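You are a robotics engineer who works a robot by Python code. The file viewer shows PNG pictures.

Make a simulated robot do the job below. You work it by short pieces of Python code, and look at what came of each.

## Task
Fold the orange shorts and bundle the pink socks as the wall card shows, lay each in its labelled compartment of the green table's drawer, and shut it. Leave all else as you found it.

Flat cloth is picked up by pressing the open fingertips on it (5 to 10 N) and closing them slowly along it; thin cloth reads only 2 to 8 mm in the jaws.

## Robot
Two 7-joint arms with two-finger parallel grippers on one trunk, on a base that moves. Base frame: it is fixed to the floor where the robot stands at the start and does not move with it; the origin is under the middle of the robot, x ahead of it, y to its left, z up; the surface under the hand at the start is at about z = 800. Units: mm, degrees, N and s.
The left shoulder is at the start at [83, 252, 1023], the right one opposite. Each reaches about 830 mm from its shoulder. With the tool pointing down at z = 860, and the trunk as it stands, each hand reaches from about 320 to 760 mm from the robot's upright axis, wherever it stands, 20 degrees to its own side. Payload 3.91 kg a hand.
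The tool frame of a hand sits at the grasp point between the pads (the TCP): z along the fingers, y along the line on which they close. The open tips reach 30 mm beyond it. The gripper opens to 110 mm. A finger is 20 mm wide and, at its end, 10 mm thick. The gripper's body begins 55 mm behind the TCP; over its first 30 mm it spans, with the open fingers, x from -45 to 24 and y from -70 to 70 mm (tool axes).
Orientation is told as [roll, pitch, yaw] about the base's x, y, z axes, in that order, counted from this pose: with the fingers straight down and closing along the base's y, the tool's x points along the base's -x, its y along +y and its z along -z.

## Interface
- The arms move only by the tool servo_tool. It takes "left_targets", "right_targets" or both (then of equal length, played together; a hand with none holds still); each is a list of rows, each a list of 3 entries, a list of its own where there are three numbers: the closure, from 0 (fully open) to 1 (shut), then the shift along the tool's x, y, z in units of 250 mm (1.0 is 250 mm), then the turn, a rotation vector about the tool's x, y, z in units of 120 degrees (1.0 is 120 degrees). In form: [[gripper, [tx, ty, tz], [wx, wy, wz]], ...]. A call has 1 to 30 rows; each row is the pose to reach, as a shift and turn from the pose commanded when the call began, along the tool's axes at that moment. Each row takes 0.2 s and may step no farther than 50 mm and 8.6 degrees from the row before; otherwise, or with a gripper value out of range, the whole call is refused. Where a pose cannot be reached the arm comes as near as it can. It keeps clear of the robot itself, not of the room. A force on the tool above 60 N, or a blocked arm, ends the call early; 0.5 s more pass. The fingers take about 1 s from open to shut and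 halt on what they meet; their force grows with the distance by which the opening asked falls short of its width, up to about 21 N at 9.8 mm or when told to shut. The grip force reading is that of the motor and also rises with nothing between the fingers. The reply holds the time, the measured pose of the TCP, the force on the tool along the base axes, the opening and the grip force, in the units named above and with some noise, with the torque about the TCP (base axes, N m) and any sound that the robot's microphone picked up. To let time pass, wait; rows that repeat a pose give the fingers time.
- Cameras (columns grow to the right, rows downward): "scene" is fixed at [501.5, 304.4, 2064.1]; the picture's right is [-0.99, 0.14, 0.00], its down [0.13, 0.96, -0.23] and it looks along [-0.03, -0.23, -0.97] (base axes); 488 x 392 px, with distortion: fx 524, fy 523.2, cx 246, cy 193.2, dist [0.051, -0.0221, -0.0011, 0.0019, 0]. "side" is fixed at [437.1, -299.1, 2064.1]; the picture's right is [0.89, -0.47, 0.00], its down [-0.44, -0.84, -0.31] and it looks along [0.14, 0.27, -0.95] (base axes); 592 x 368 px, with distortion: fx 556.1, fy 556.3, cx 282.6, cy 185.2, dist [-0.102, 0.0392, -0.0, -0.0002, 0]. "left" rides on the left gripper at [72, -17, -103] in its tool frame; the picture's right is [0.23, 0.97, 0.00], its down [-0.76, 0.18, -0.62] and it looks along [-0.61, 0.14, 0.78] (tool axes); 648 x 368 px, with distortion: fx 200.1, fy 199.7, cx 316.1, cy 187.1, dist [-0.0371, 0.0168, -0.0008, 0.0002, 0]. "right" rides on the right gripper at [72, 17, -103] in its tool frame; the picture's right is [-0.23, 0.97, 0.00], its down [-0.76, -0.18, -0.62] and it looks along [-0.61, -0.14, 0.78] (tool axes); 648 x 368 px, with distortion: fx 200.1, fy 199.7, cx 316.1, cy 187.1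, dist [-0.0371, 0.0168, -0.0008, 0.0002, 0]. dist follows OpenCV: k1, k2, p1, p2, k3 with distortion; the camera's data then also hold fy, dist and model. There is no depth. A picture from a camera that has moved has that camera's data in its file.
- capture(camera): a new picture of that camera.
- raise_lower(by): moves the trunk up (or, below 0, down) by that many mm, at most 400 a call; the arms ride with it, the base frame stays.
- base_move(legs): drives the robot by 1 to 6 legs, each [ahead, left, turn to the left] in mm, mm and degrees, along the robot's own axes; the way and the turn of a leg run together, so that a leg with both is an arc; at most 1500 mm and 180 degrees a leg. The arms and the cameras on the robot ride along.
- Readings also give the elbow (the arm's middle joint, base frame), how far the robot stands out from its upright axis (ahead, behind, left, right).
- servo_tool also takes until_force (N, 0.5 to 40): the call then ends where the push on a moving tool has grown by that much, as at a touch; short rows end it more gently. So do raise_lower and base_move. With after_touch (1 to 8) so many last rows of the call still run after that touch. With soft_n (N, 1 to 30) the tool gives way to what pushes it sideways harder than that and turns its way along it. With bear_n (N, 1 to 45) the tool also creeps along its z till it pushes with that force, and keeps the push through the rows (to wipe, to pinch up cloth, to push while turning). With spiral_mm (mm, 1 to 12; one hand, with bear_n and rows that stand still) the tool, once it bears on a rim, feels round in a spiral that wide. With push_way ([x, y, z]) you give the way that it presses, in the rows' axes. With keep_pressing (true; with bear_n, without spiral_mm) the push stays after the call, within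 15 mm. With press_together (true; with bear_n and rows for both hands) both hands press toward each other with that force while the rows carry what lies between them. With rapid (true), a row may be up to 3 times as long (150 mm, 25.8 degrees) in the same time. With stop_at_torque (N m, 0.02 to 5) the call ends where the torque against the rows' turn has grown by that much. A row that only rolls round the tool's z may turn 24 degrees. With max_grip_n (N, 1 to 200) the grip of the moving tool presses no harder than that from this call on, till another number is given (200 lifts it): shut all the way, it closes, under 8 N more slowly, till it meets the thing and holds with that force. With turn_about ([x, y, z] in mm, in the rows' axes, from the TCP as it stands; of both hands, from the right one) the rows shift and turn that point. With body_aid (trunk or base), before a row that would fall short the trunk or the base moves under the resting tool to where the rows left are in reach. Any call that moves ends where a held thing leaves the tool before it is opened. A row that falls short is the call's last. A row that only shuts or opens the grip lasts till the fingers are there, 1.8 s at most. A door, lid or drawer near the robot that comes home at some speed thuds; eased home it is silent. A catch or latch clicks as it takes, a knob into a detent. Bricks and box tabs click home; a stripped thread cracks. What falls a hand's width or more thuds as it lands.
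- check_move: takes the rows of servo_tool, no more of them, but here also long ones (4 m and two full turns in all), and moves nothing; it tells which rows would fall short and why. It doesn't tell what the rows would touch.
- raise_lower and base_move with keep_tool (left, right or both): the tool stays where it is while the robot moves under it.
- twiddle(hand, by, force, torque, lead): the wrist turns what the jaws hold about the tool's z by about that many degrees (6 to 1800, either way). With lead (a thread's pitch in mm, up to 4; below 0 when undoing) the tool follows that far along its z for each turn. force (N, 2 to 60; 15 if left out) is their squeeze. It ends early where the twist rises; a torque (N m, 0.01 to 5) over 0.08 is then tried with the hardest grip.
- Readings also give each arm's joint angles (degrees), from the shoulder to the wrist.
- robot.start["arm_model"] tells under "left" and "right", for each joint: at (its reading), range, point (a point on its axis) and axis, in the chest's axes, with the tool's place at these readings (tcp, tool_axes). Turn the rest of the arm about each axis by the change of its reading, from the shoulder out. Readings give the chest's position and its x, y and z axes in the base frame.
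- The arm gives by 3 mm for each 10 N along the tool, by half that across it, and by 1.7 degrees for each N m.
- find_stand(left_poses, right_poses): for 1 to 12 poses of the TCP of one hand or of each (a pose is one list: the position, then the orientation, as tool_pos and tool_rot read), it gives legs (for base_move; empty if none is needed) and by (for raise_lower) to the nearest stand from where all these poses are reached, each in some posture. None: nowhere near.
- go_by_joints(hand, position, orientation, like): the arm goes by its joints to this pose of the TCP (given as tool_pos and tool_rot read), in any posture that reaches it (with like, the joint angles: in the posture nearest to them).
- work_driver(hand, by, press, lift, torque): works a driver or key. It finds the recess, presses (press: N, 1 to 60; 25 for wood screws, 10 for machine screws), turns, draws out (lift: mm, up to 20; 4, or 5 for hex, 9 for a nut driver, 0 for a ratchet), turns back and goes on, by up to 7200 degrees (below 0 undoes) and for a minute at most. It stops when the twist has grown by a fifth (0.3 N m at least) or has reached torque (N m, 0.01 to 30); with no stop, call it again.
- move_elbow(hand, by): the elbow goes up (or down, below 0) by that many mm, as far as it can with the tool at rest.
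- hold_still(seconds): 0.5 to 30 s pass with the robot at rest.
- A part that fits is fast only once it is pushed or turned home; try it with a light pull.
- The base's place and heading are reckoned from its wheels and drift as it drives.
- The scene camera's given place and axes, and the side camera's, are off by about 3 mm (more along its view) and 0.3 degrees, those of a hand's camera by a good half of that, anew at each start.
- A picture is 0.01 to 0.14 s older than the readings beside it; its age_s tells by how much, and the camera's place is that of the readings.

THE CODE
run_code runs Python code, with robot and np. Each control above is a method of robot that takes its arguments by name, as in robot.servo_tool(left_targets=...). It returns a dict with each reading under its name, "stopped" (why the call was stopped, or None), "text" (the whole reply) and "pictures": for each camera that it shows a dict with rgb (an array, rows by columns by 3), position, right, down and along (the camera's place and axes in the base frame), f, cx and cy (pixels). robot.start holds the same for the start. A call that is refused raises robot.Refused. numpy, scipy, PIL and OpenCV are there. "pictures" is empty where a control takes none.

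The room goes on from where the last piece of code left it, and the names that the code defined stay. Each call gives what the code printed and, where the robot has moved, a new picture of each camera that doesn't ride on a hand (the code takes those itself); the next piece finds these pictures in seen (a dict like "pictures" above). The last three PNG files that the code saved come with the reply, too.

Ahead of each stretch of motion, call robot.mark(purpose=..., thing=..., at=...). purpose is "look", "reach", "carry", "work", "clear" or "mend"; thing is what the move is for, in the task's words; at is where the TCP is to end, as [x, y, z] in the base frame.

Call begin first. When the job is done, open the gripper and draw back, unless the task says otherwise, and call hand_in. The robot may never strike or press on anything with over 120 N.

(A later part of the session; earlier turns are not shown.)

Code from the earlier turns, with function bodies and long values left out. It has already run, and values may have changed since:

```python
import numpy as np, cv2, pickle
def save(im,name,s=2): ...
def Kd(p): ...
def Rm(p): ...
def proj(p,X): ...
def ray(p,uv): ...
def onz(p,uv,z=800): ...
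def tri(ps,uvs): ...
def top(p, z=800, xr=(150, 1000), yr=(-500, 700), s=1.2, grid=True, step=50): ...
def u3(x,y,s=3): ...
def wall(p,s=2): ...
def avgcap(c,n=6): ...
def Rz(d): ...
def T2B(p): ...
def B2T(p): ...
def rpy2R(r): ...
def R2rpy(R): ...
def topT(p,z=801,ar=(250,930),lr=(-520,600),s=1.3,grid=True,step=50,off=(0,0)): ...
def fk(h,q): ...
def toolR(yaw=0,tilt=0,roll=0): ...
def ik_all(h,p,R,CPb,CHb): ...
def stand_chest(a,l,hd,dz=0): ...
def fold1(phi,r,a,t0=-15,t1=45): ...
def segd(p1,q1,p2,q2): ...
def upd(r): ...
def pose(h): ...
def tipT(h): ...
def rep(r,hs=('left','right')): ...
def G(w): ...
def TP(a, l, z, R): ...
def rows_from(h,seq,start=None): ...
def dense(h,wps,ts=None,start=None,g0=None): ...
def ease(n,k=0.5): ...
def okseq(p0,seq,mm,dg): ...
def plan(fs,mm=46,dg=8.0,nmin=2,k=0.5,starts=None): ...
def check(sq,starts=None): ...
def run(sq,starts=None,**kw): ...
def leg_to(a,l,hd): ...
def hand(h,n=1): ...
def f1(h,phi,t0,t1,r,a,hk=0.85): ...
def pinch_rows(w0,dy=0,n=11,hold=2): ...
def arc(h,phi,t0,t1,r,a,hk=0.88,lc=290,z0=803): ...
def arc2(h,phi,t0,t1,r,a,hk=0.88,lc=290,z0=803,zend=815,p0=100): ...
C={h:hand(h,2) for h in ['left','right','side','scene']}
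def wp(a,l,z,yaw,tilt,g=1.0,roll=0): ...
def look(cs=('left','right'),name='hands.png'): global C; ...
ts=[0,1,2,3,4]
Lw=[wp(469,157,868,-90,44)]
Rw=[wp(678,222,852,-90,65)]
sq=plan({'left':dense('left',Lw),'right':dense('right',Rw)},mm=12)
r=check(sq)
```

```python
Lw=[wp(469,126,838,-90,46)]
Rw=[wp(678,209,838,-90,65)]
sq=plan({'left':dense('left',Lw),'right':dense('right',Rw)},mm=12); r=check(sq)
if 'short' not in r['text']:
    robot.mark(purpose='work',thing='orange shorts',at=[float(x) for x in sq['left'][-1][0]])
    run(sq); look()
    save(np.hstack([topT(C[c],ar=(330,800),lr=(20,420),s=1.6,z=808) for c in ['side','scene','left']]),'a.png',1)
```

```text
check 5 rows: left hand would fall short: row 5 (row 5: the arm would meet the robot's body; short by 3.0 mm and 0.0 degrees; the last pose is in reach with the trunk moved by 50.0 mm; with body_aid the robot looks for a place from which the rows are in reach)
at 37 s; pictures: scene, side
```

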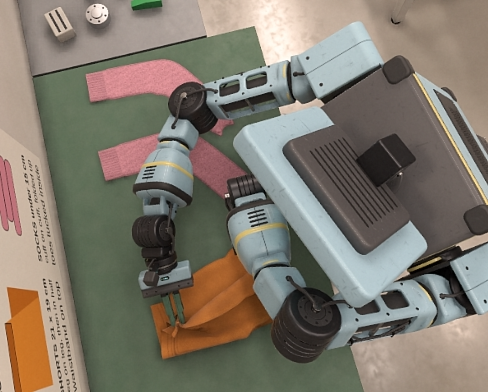

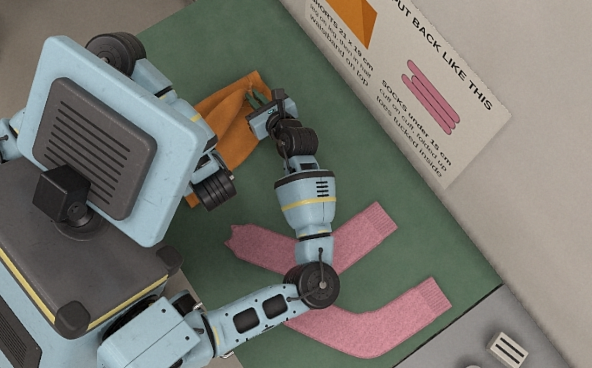

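```python
Lw=[wp(469,126,838,-90,43)]
Rw=[wp(678,209,838,-90,65)]
sq=plan({'left':dense('left',Lw),'right':dense('right',Rw)},mm=12); r=check(sq)
if 'short' not in r['text']:
    robot.mark(purpose='work',thing='orange shorts',at=[float(x) for x in sq['left'][-1][0]])
    run(sq); look()
    save(np.hstack([topT(C[c],ar=(330,800),lr=(20,420),s=1.6,z=808) for c in ['side','scene','left']]),'a.png',1)
```

```text
check 5 rows: every row is in reach
t 38.4 stopped None base [92.5, 41.3, 15.9]
  left tipT [468.7 125.9 837.4] rot [-0.2, 43.5, -83.9] F [0.9, 0.7, -0.1] w 4.8 gf 13.2 q [141.2, -9.6, -107.9, 99.4, 107.1, -110.9, 3.8] el [ 460.  263. 1108.]
  right tipT [678.6 208.8 838. ] rot [0.3, 65.1, -83.3] F [-0.7, -0.2, 0.3] w 8.6 gf 20.8 q [100.6, 23.3, -70.4, 85.0, -77.5, 39.6, -39.3] el [ 528. -260.  904.]
   ["left joints allow a turn about the tool's z of: [170.0, 0.0]", "right joints allow a turn about the tool's z of: [300.0, -130.0]"]
at 38 s; pictures: scene, side, hands.png, a.png
```

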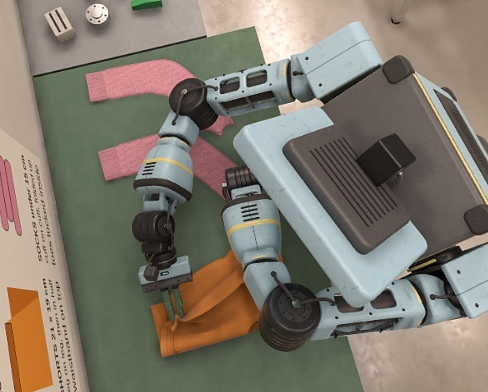

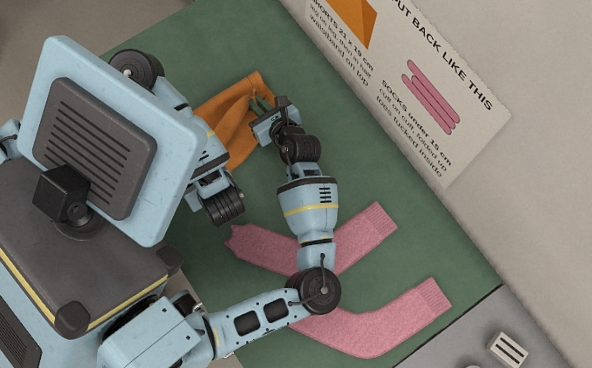

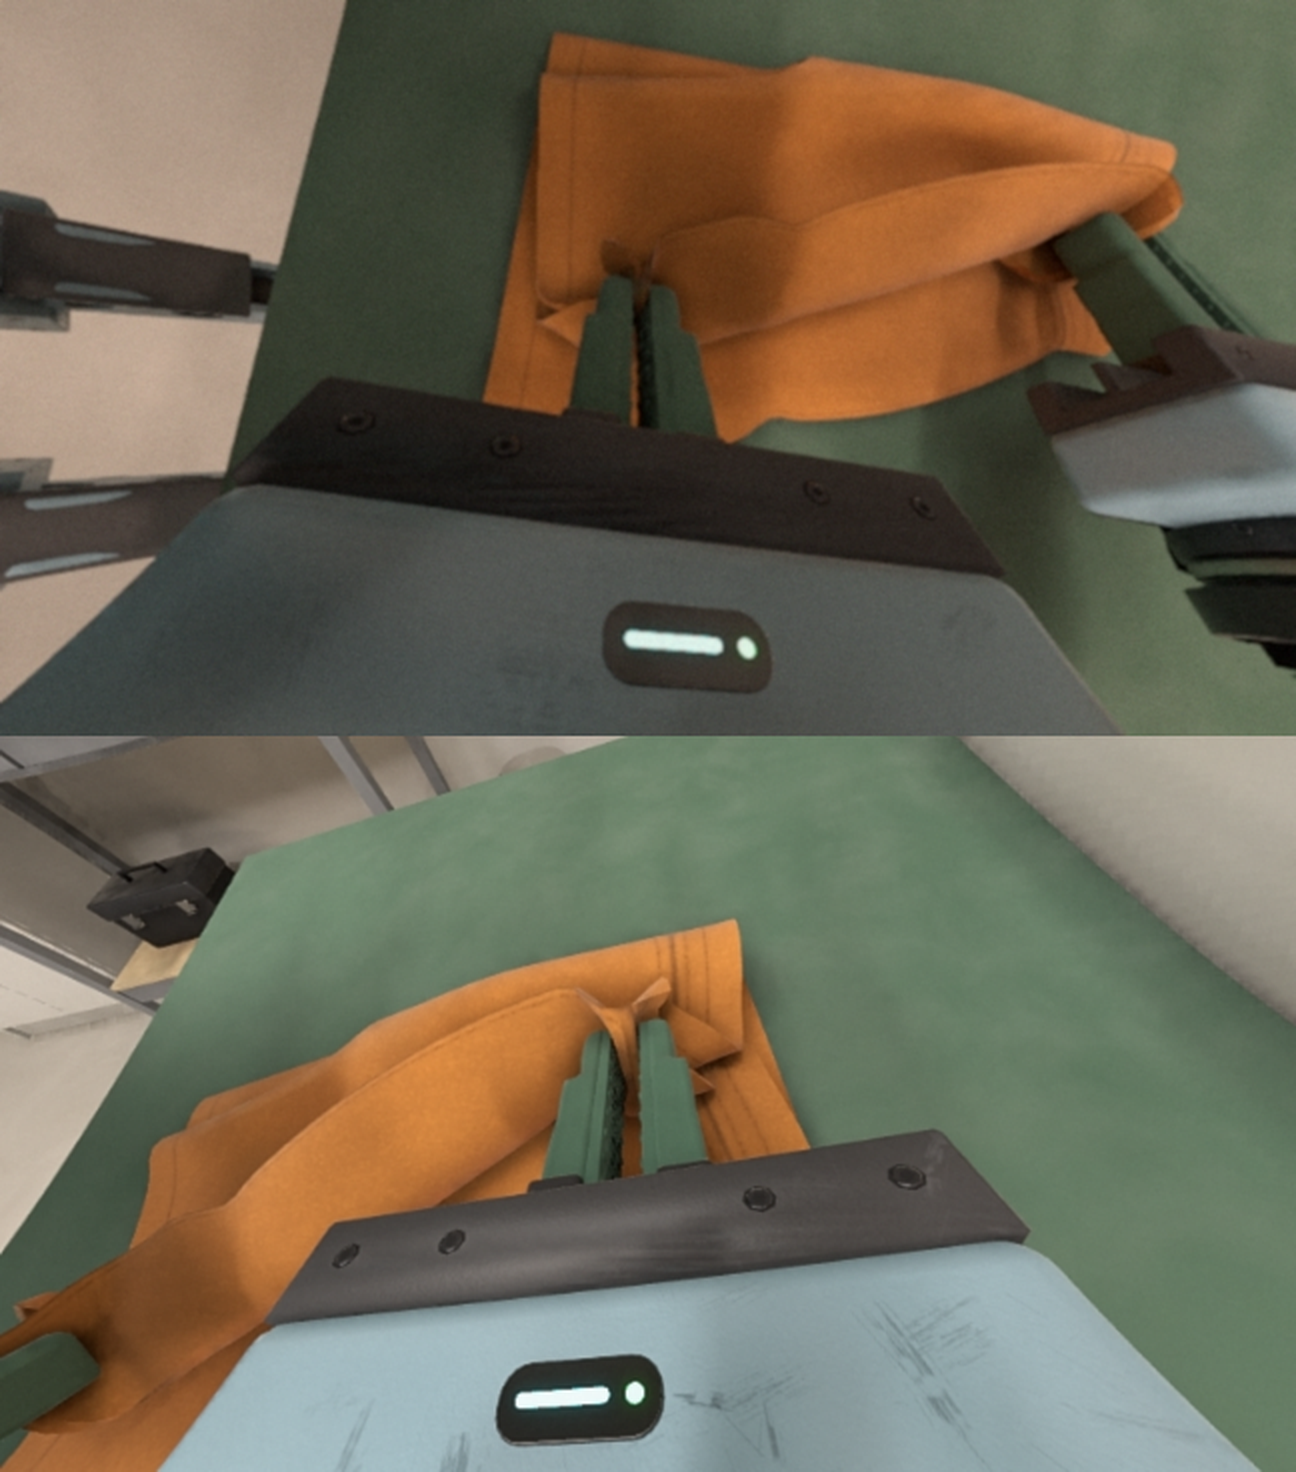

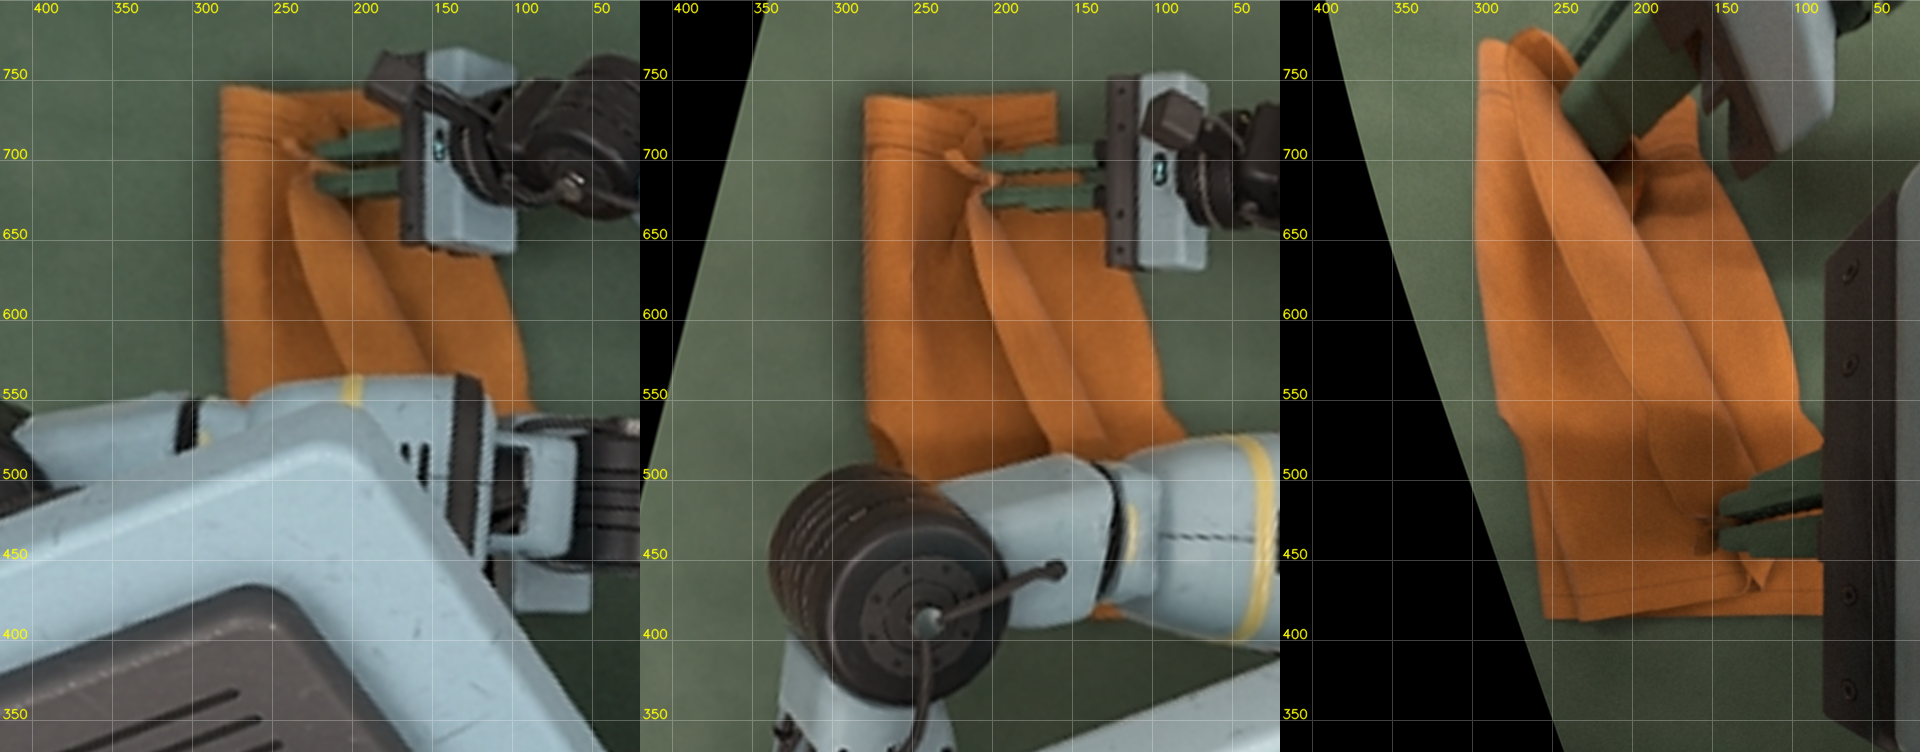

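```python
Lw=[wp(467,147,837,-90,46)]
Rw=[wp(679,219,838,-90,66)]
sq=plan({'left':dense('left',Lw),'right':dense('right',Rw)},mm=8); r=check(sq)
if 'short' not in r['text']:
    robot.mark(purpose='work',thing='orange shorts',at=[float(x) for x in sq['left'][-1][0]])
    run(sq); look()
    save(np.hstack([topT(C[c],ar=(330,800),lr=(20,420),s=1.6,z=808) for c in ['side','scene','left']]),'a.png',1)
```

```text
check 4 rows: every row is in reach
t 39.7 stopped None base [92.5, 41.3, 15.9]
  left tipT [466.7 147.1 837.2] rot [-0.2, 45.7, -83.9] F [0.3, 0.0, -0.2] w 4.8 gf 12.4 q [146.3, -9.4, -113.1, 102.3, 110.2, -106.4, 2.5] el [ 452.  263. 1133.]
  right tipT [678.7 219.2 838.3] rot [0.3, 66.0, -83.2] F [-0.1, -0.2, 0.3] w 8.6 gf 20.9 q [100.3, 21.6, -70.1, 83.5, -77.3, 39.0, -40.2] el [ 529. -249.  902.]
   ["left joints allow a turn about the tool's z of: [170.0, 0.0]", "right joints allow a turn about the tool's z of: [310.0, -130.0]"]
at 40 s; pictures: scene, side, hands.png, a.png
```

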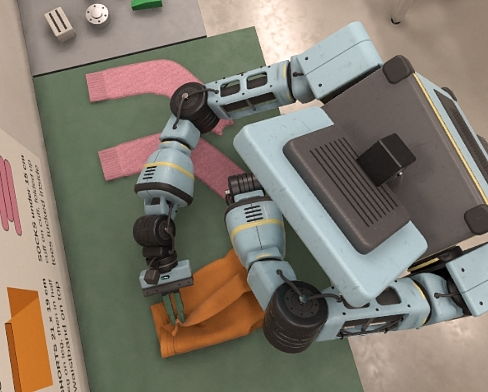

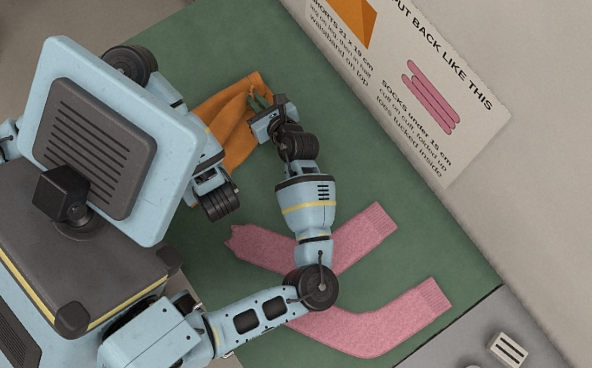

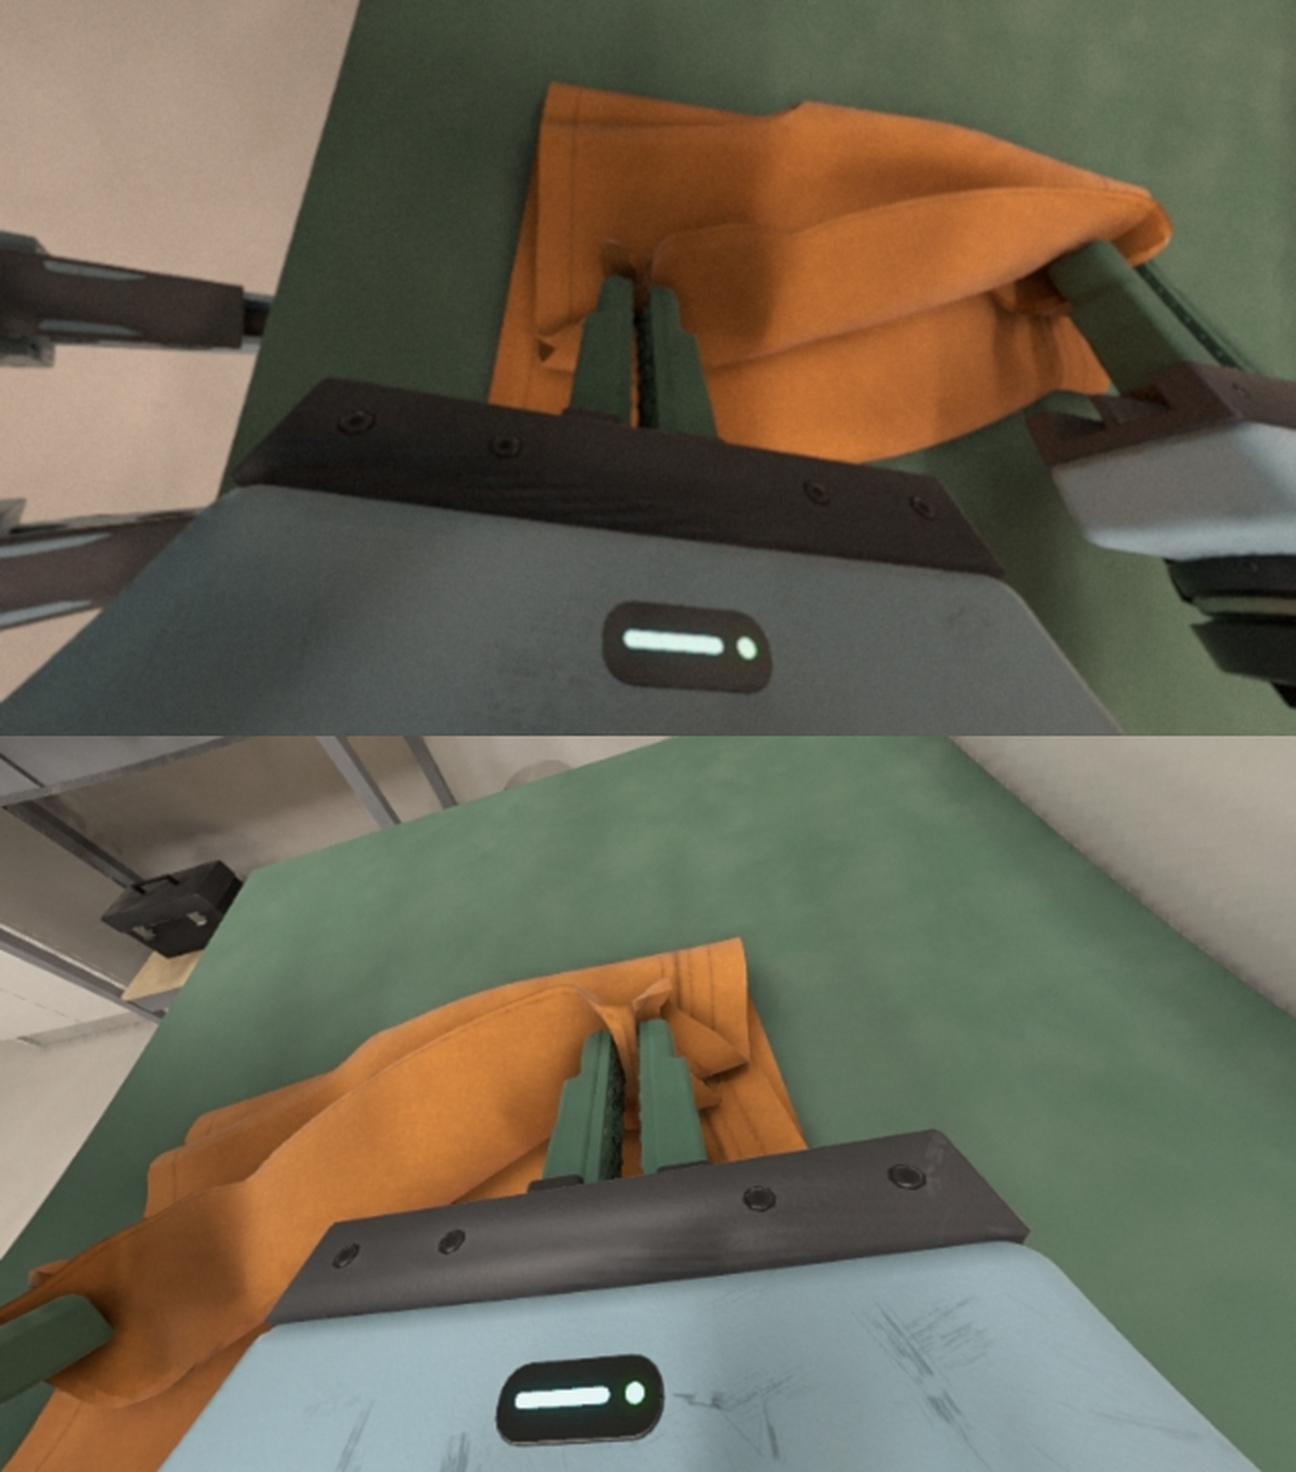

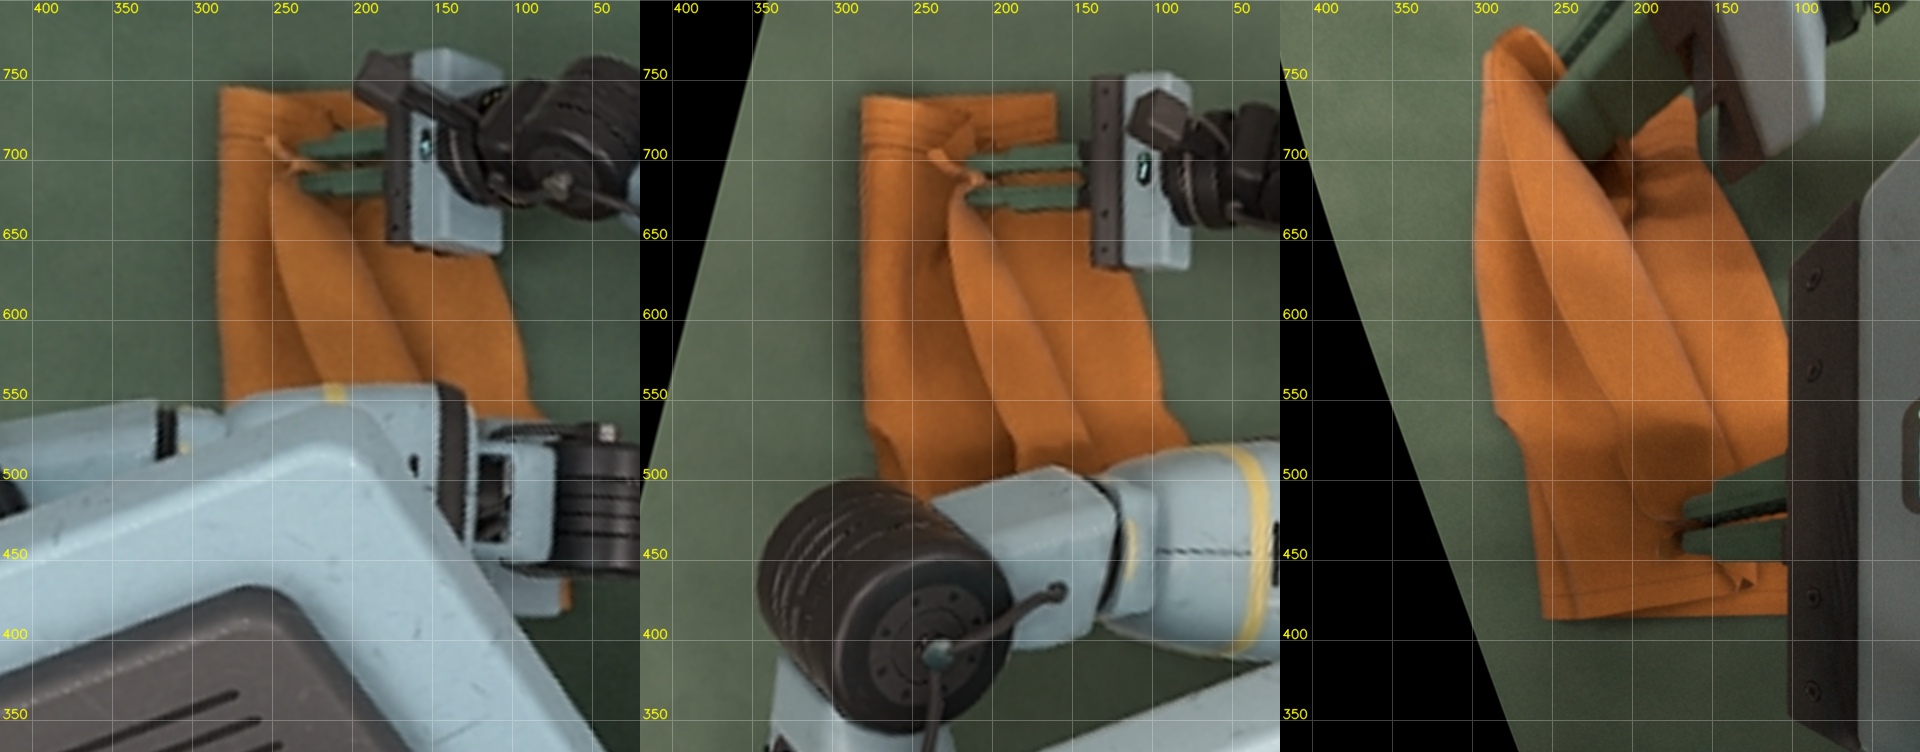

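```python
Lw=[wp(469,200,905,-90,40),wp(469,265,952,-90,32),wp(469,335,968,-90,29)]
Rw=[wp(678,255,872,-90,62),wp(678,297,893,-90,58),wp(678,340,897,-90,57)]
ts=[0,1,2,3]
sq=plan({'left':dense('left',Lw,ts),'right':dense('right',Rw,ts)},mm=32); r=check(sq)
if 'short' not in r['text']:
    robot.mark(purpose='mend',thing='orange shorts',at=[float(x) for x in sq['left'][-1][0]])
    run(sq); look()
    U1=np.hstack([topT(C[c],ar=(380,780),lr=(20,420),s=1.6,z=806) for c in ['side','scene','left']])
    save(U1,'a.png',1)
```

```text
check 11 rows: every row is in reach
t 42.2 stopped None base [92.5, 41.3, 15.9]
  left tipT [468.3 335.3 968.4] rot [0.4, 29.2, -83.4] F [0.2, -0.1, -0.1] w 4.8 gf 13.0 q [163.1, 36.6, -106.6, 122.1, 109.2, -108.3, -21.7] el [ 334.  504. 1193.]
  right tipT [677.8 340.9 896.5] rot [-0.4, 57.0, -83.8] F [0.0, 0.1, -0.1] w 8.6 gf 21.0 q [115.2, -0.6, -74.3, 61.1, -80.9, 46.8, -29.7] el [ 541. -117.  976.]
   ["left joints allow a turn about the tool's z of: [150.0, -190.0]", "right joints allow a turn about the tool's z of: [250.0, -140.0]"]
at 43 s; pictures: scene, side, hands.png, a.png
```

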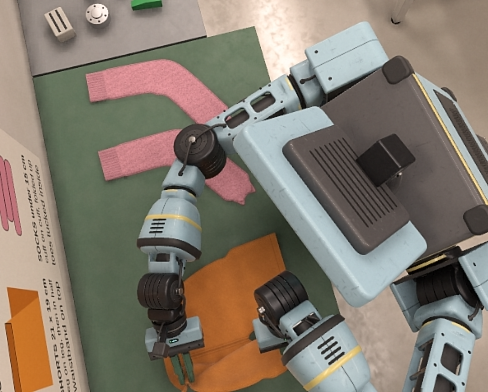

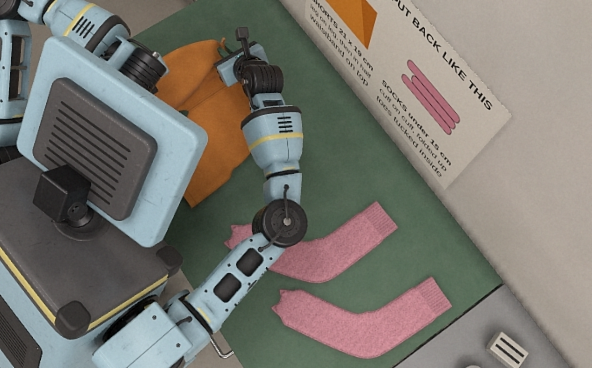

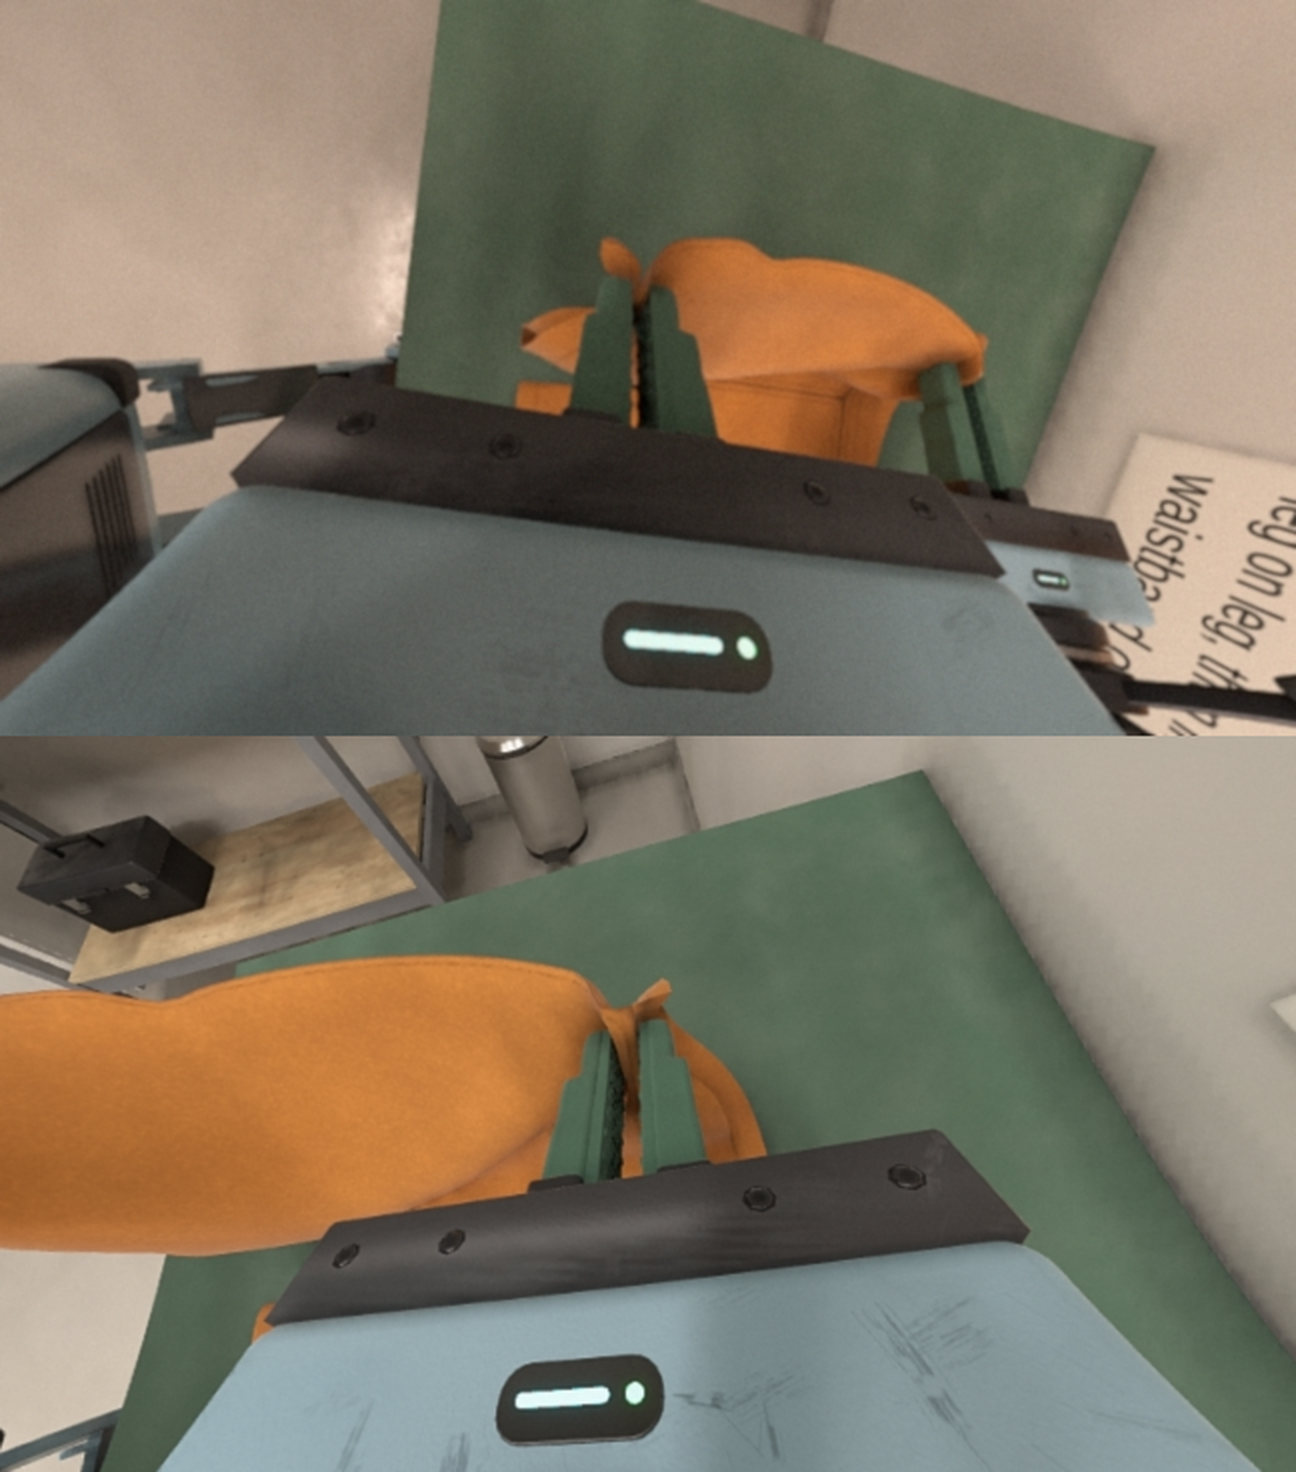

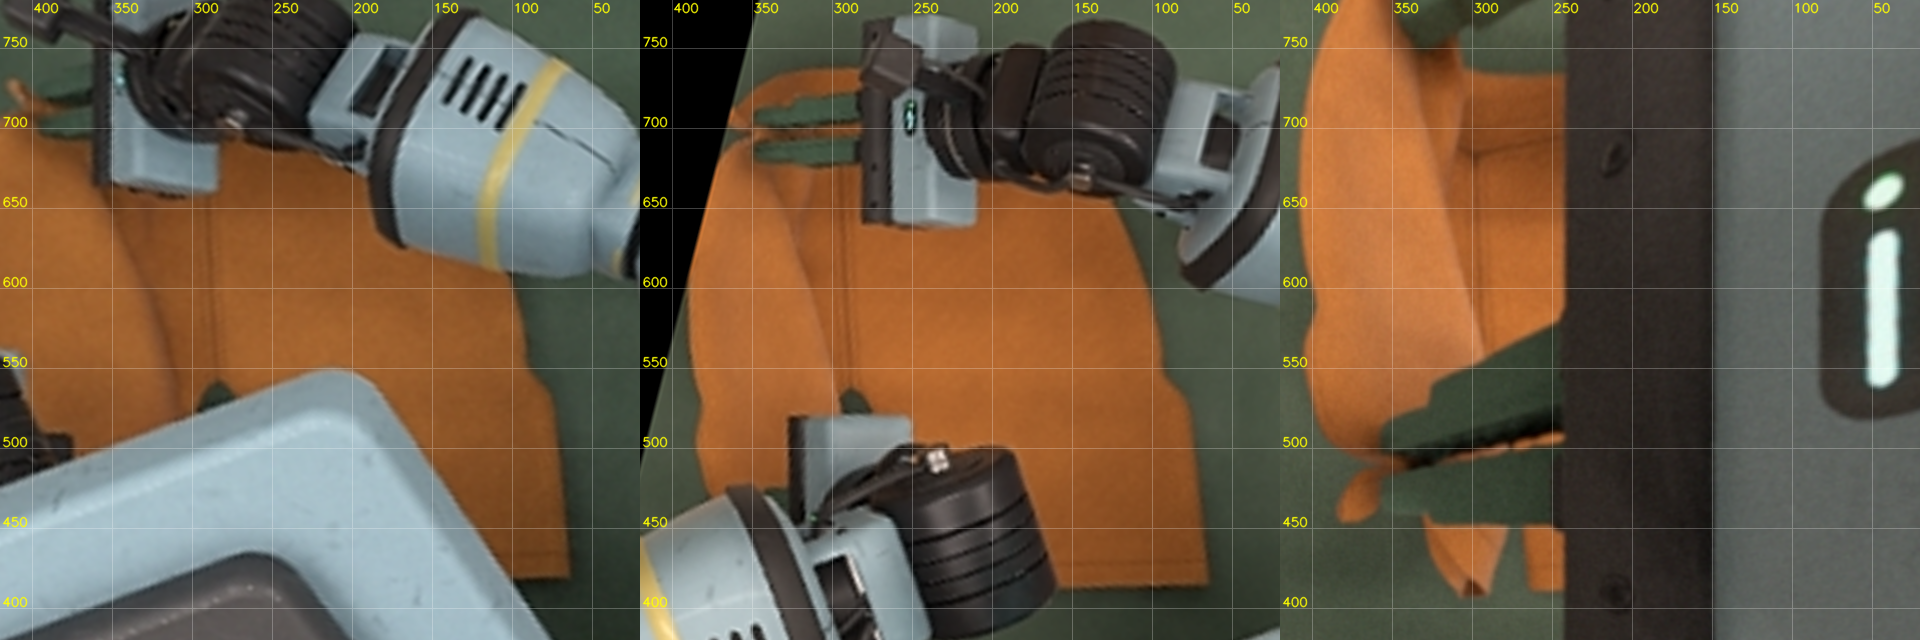

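```python
Lw=[wp(469,283,940,-90,32),wp(469,238,915,-90,37),wp(469,195,885,-90,42),wp(469,165,858,-90,45),wp(468,150,838,-90,46)]
Rw=[wp(678,312,874,-90,59),wp(678,283,864,-90,61),wp(678,252,856,-90,63),wp(678,231,847,-90,65),wp(678,222,838,-90,66)]
ts=[0,1.2,2.2,3.2,4.0,4.6]
sq=plan({'left':dense('left',Lw,ts),'right':dense('right',Rw,ts)},mm=24); r=check(sq)
if 'short' not in r['text']:
    robot.mark(purpose='work',thing='orange shorts',at=[float(x) for x in sq['left'][-1][0]])
    run(sq); look()
    save(np.hstack([topT(C[c],ar=(380,780),lr=(20,420),s=1.6,z=808) for c in ['side','scene','left']]),'a.png',1)
```

```text
check 14 rows: every row is in reach
t 46.3 stopped None base [92.5, 41.3, 15.9]
  left tipT [468.3 148.9 838.1] rot [-0.7, 45.8, -84.3] F [0.4, 0.2, -0.1] w 4.8 gf 13.1 q [147.3, -9.4, -113.7, 102.1, 110.9, -105.8, 1.5] el [ 451.  263. 1137.]
  right tipT [678.  221.2 837.9] rot [0.7, 65.8, -83.2] F [-0.1, 0.1, 0.5] w 8.6 gf 20.9 q [100.3, 21.5, -70.1, 84.0, -78.8, 38.8, -38.6] el [ 530. -250.  901.]
   ["left joints allow a turn about the tool's z of: [170.0, 0.0]", "right joints allow a turn about the tool's z of: [310.0, -130.0]"]
at 46 s; pictures: scene, side, hands.png, a.png
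```

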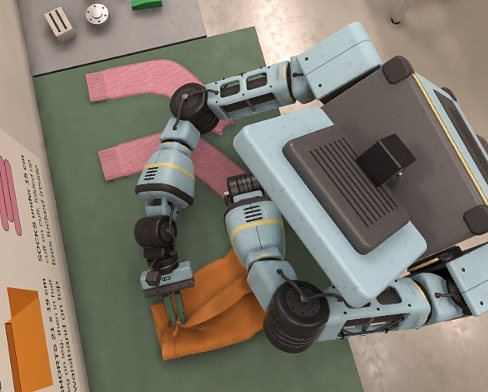

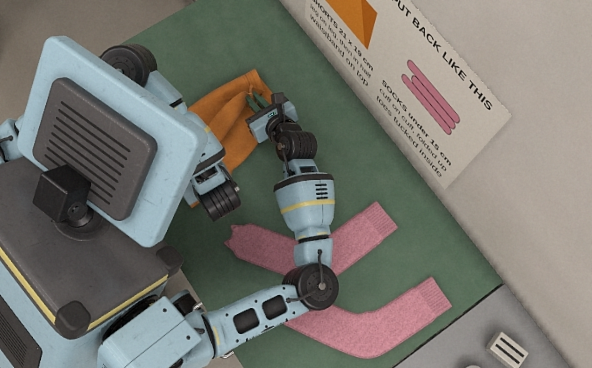

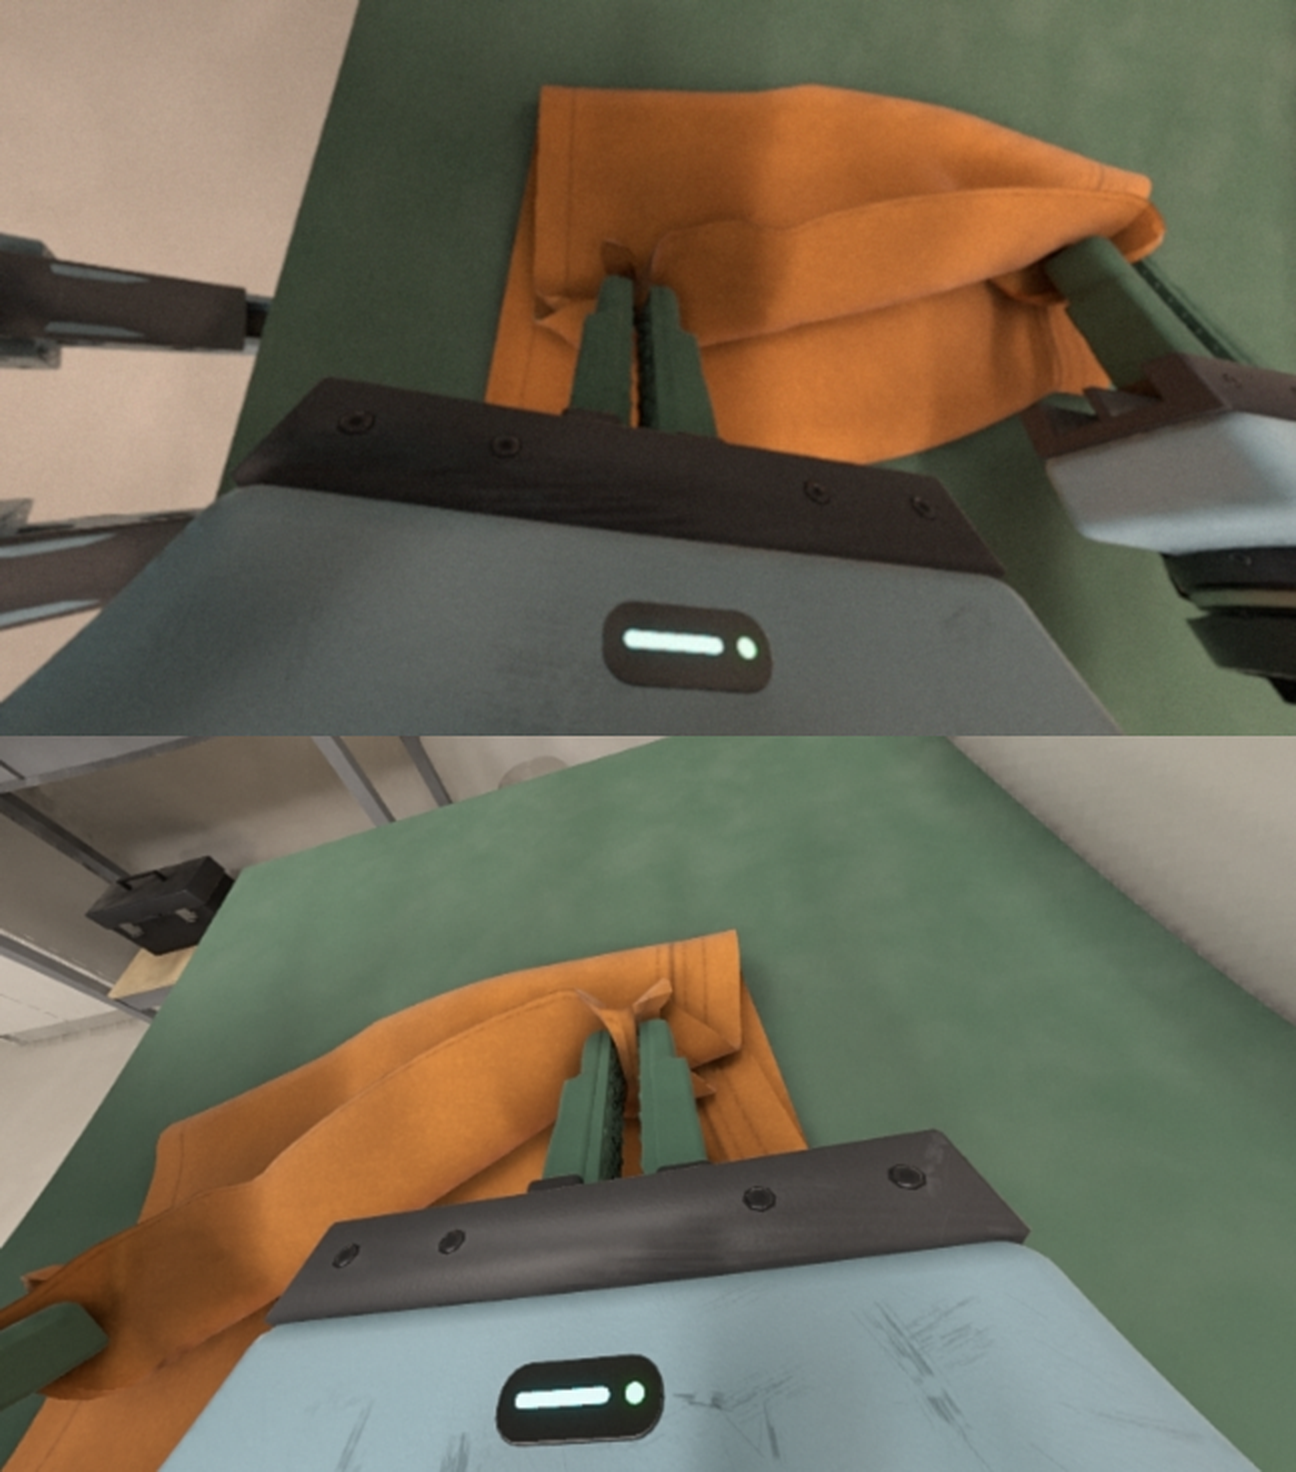

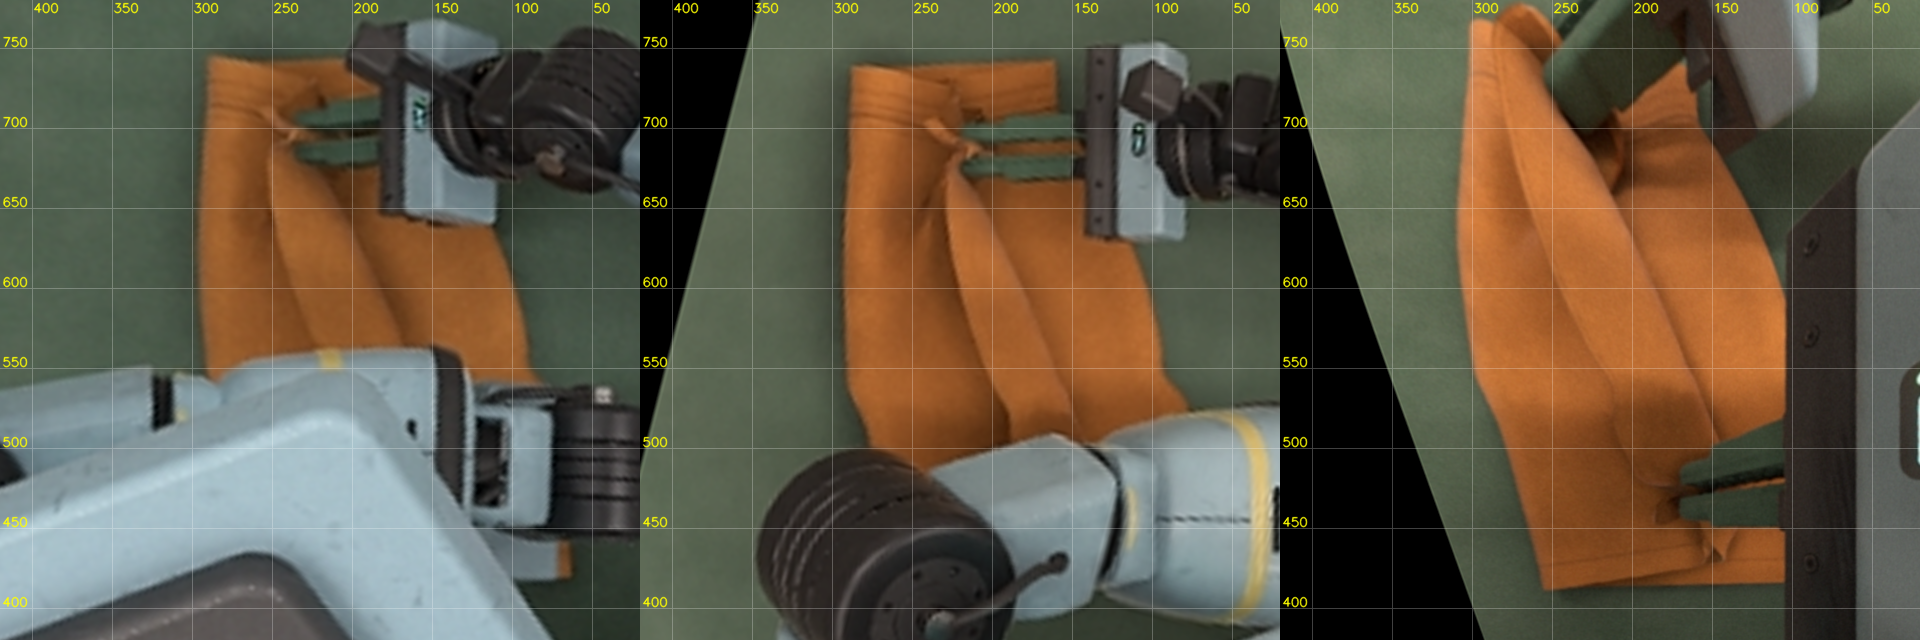

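```python
g=G(45)
Lw=[wp(468,95,848,-90,33,g),wp(468,45,880,-90,16,g)]
Rw=[wp(678,160,858,-90,62,g),wp(678,105,895,-90,50,g)]
ts=[0,1,2]
sq=plan({'left':dense('left',Lw,ts,g0=g),'right':dense('right',Rw,ts,g0=g)},mm=35)
for h in sq: sq[h]=[(*pose(h),g)]+sq[h]
r=check(sq)
if 'short' not in r['text']:
    robot.mark(purpose='clear',thing='orange shorts',at=[float(x) for x in sq['left'][-1][0]])
    run(sq); look()
    save(np.hstack([topT(C[c],ar=(380,780),lr=(-20,380),s=1.6,z=808) for c in ['side','scene','left']]),'a.png',1)
```

```text
check 6 rows: every row is in reach
t 52.8 stopped None base [92.5, 41.3, 15.9]
  left tipT [468.   45.1 879.9] rot [0.5, 16.3, -83.1] F [0.1, -0.4, 0.5] w 44.6 gf 0.0 q [147.9, -5.0, -97.8, 100.2, 111.9, -93.1, 2.0] el [ 447.  286. 1150.]
  right tipT [678.1 103.9 895.6] rot [-0.1, 50.1, -83.7] F [0.1, 0.3, 0.5] w 45.4 gf 0.0 q [113.1, 36.1, -71.7, 94.8, -76.2, 56.8, -28.6] el [ 528. -328.  976.]
   ["left joints allow a turn about the tool's z of: [180.0, -130.0]", "right joints allow a turn about the tool's z of: [260.0, -140.0]"]
at 53 s; pictures: scene, side, hands.png, a.png
```

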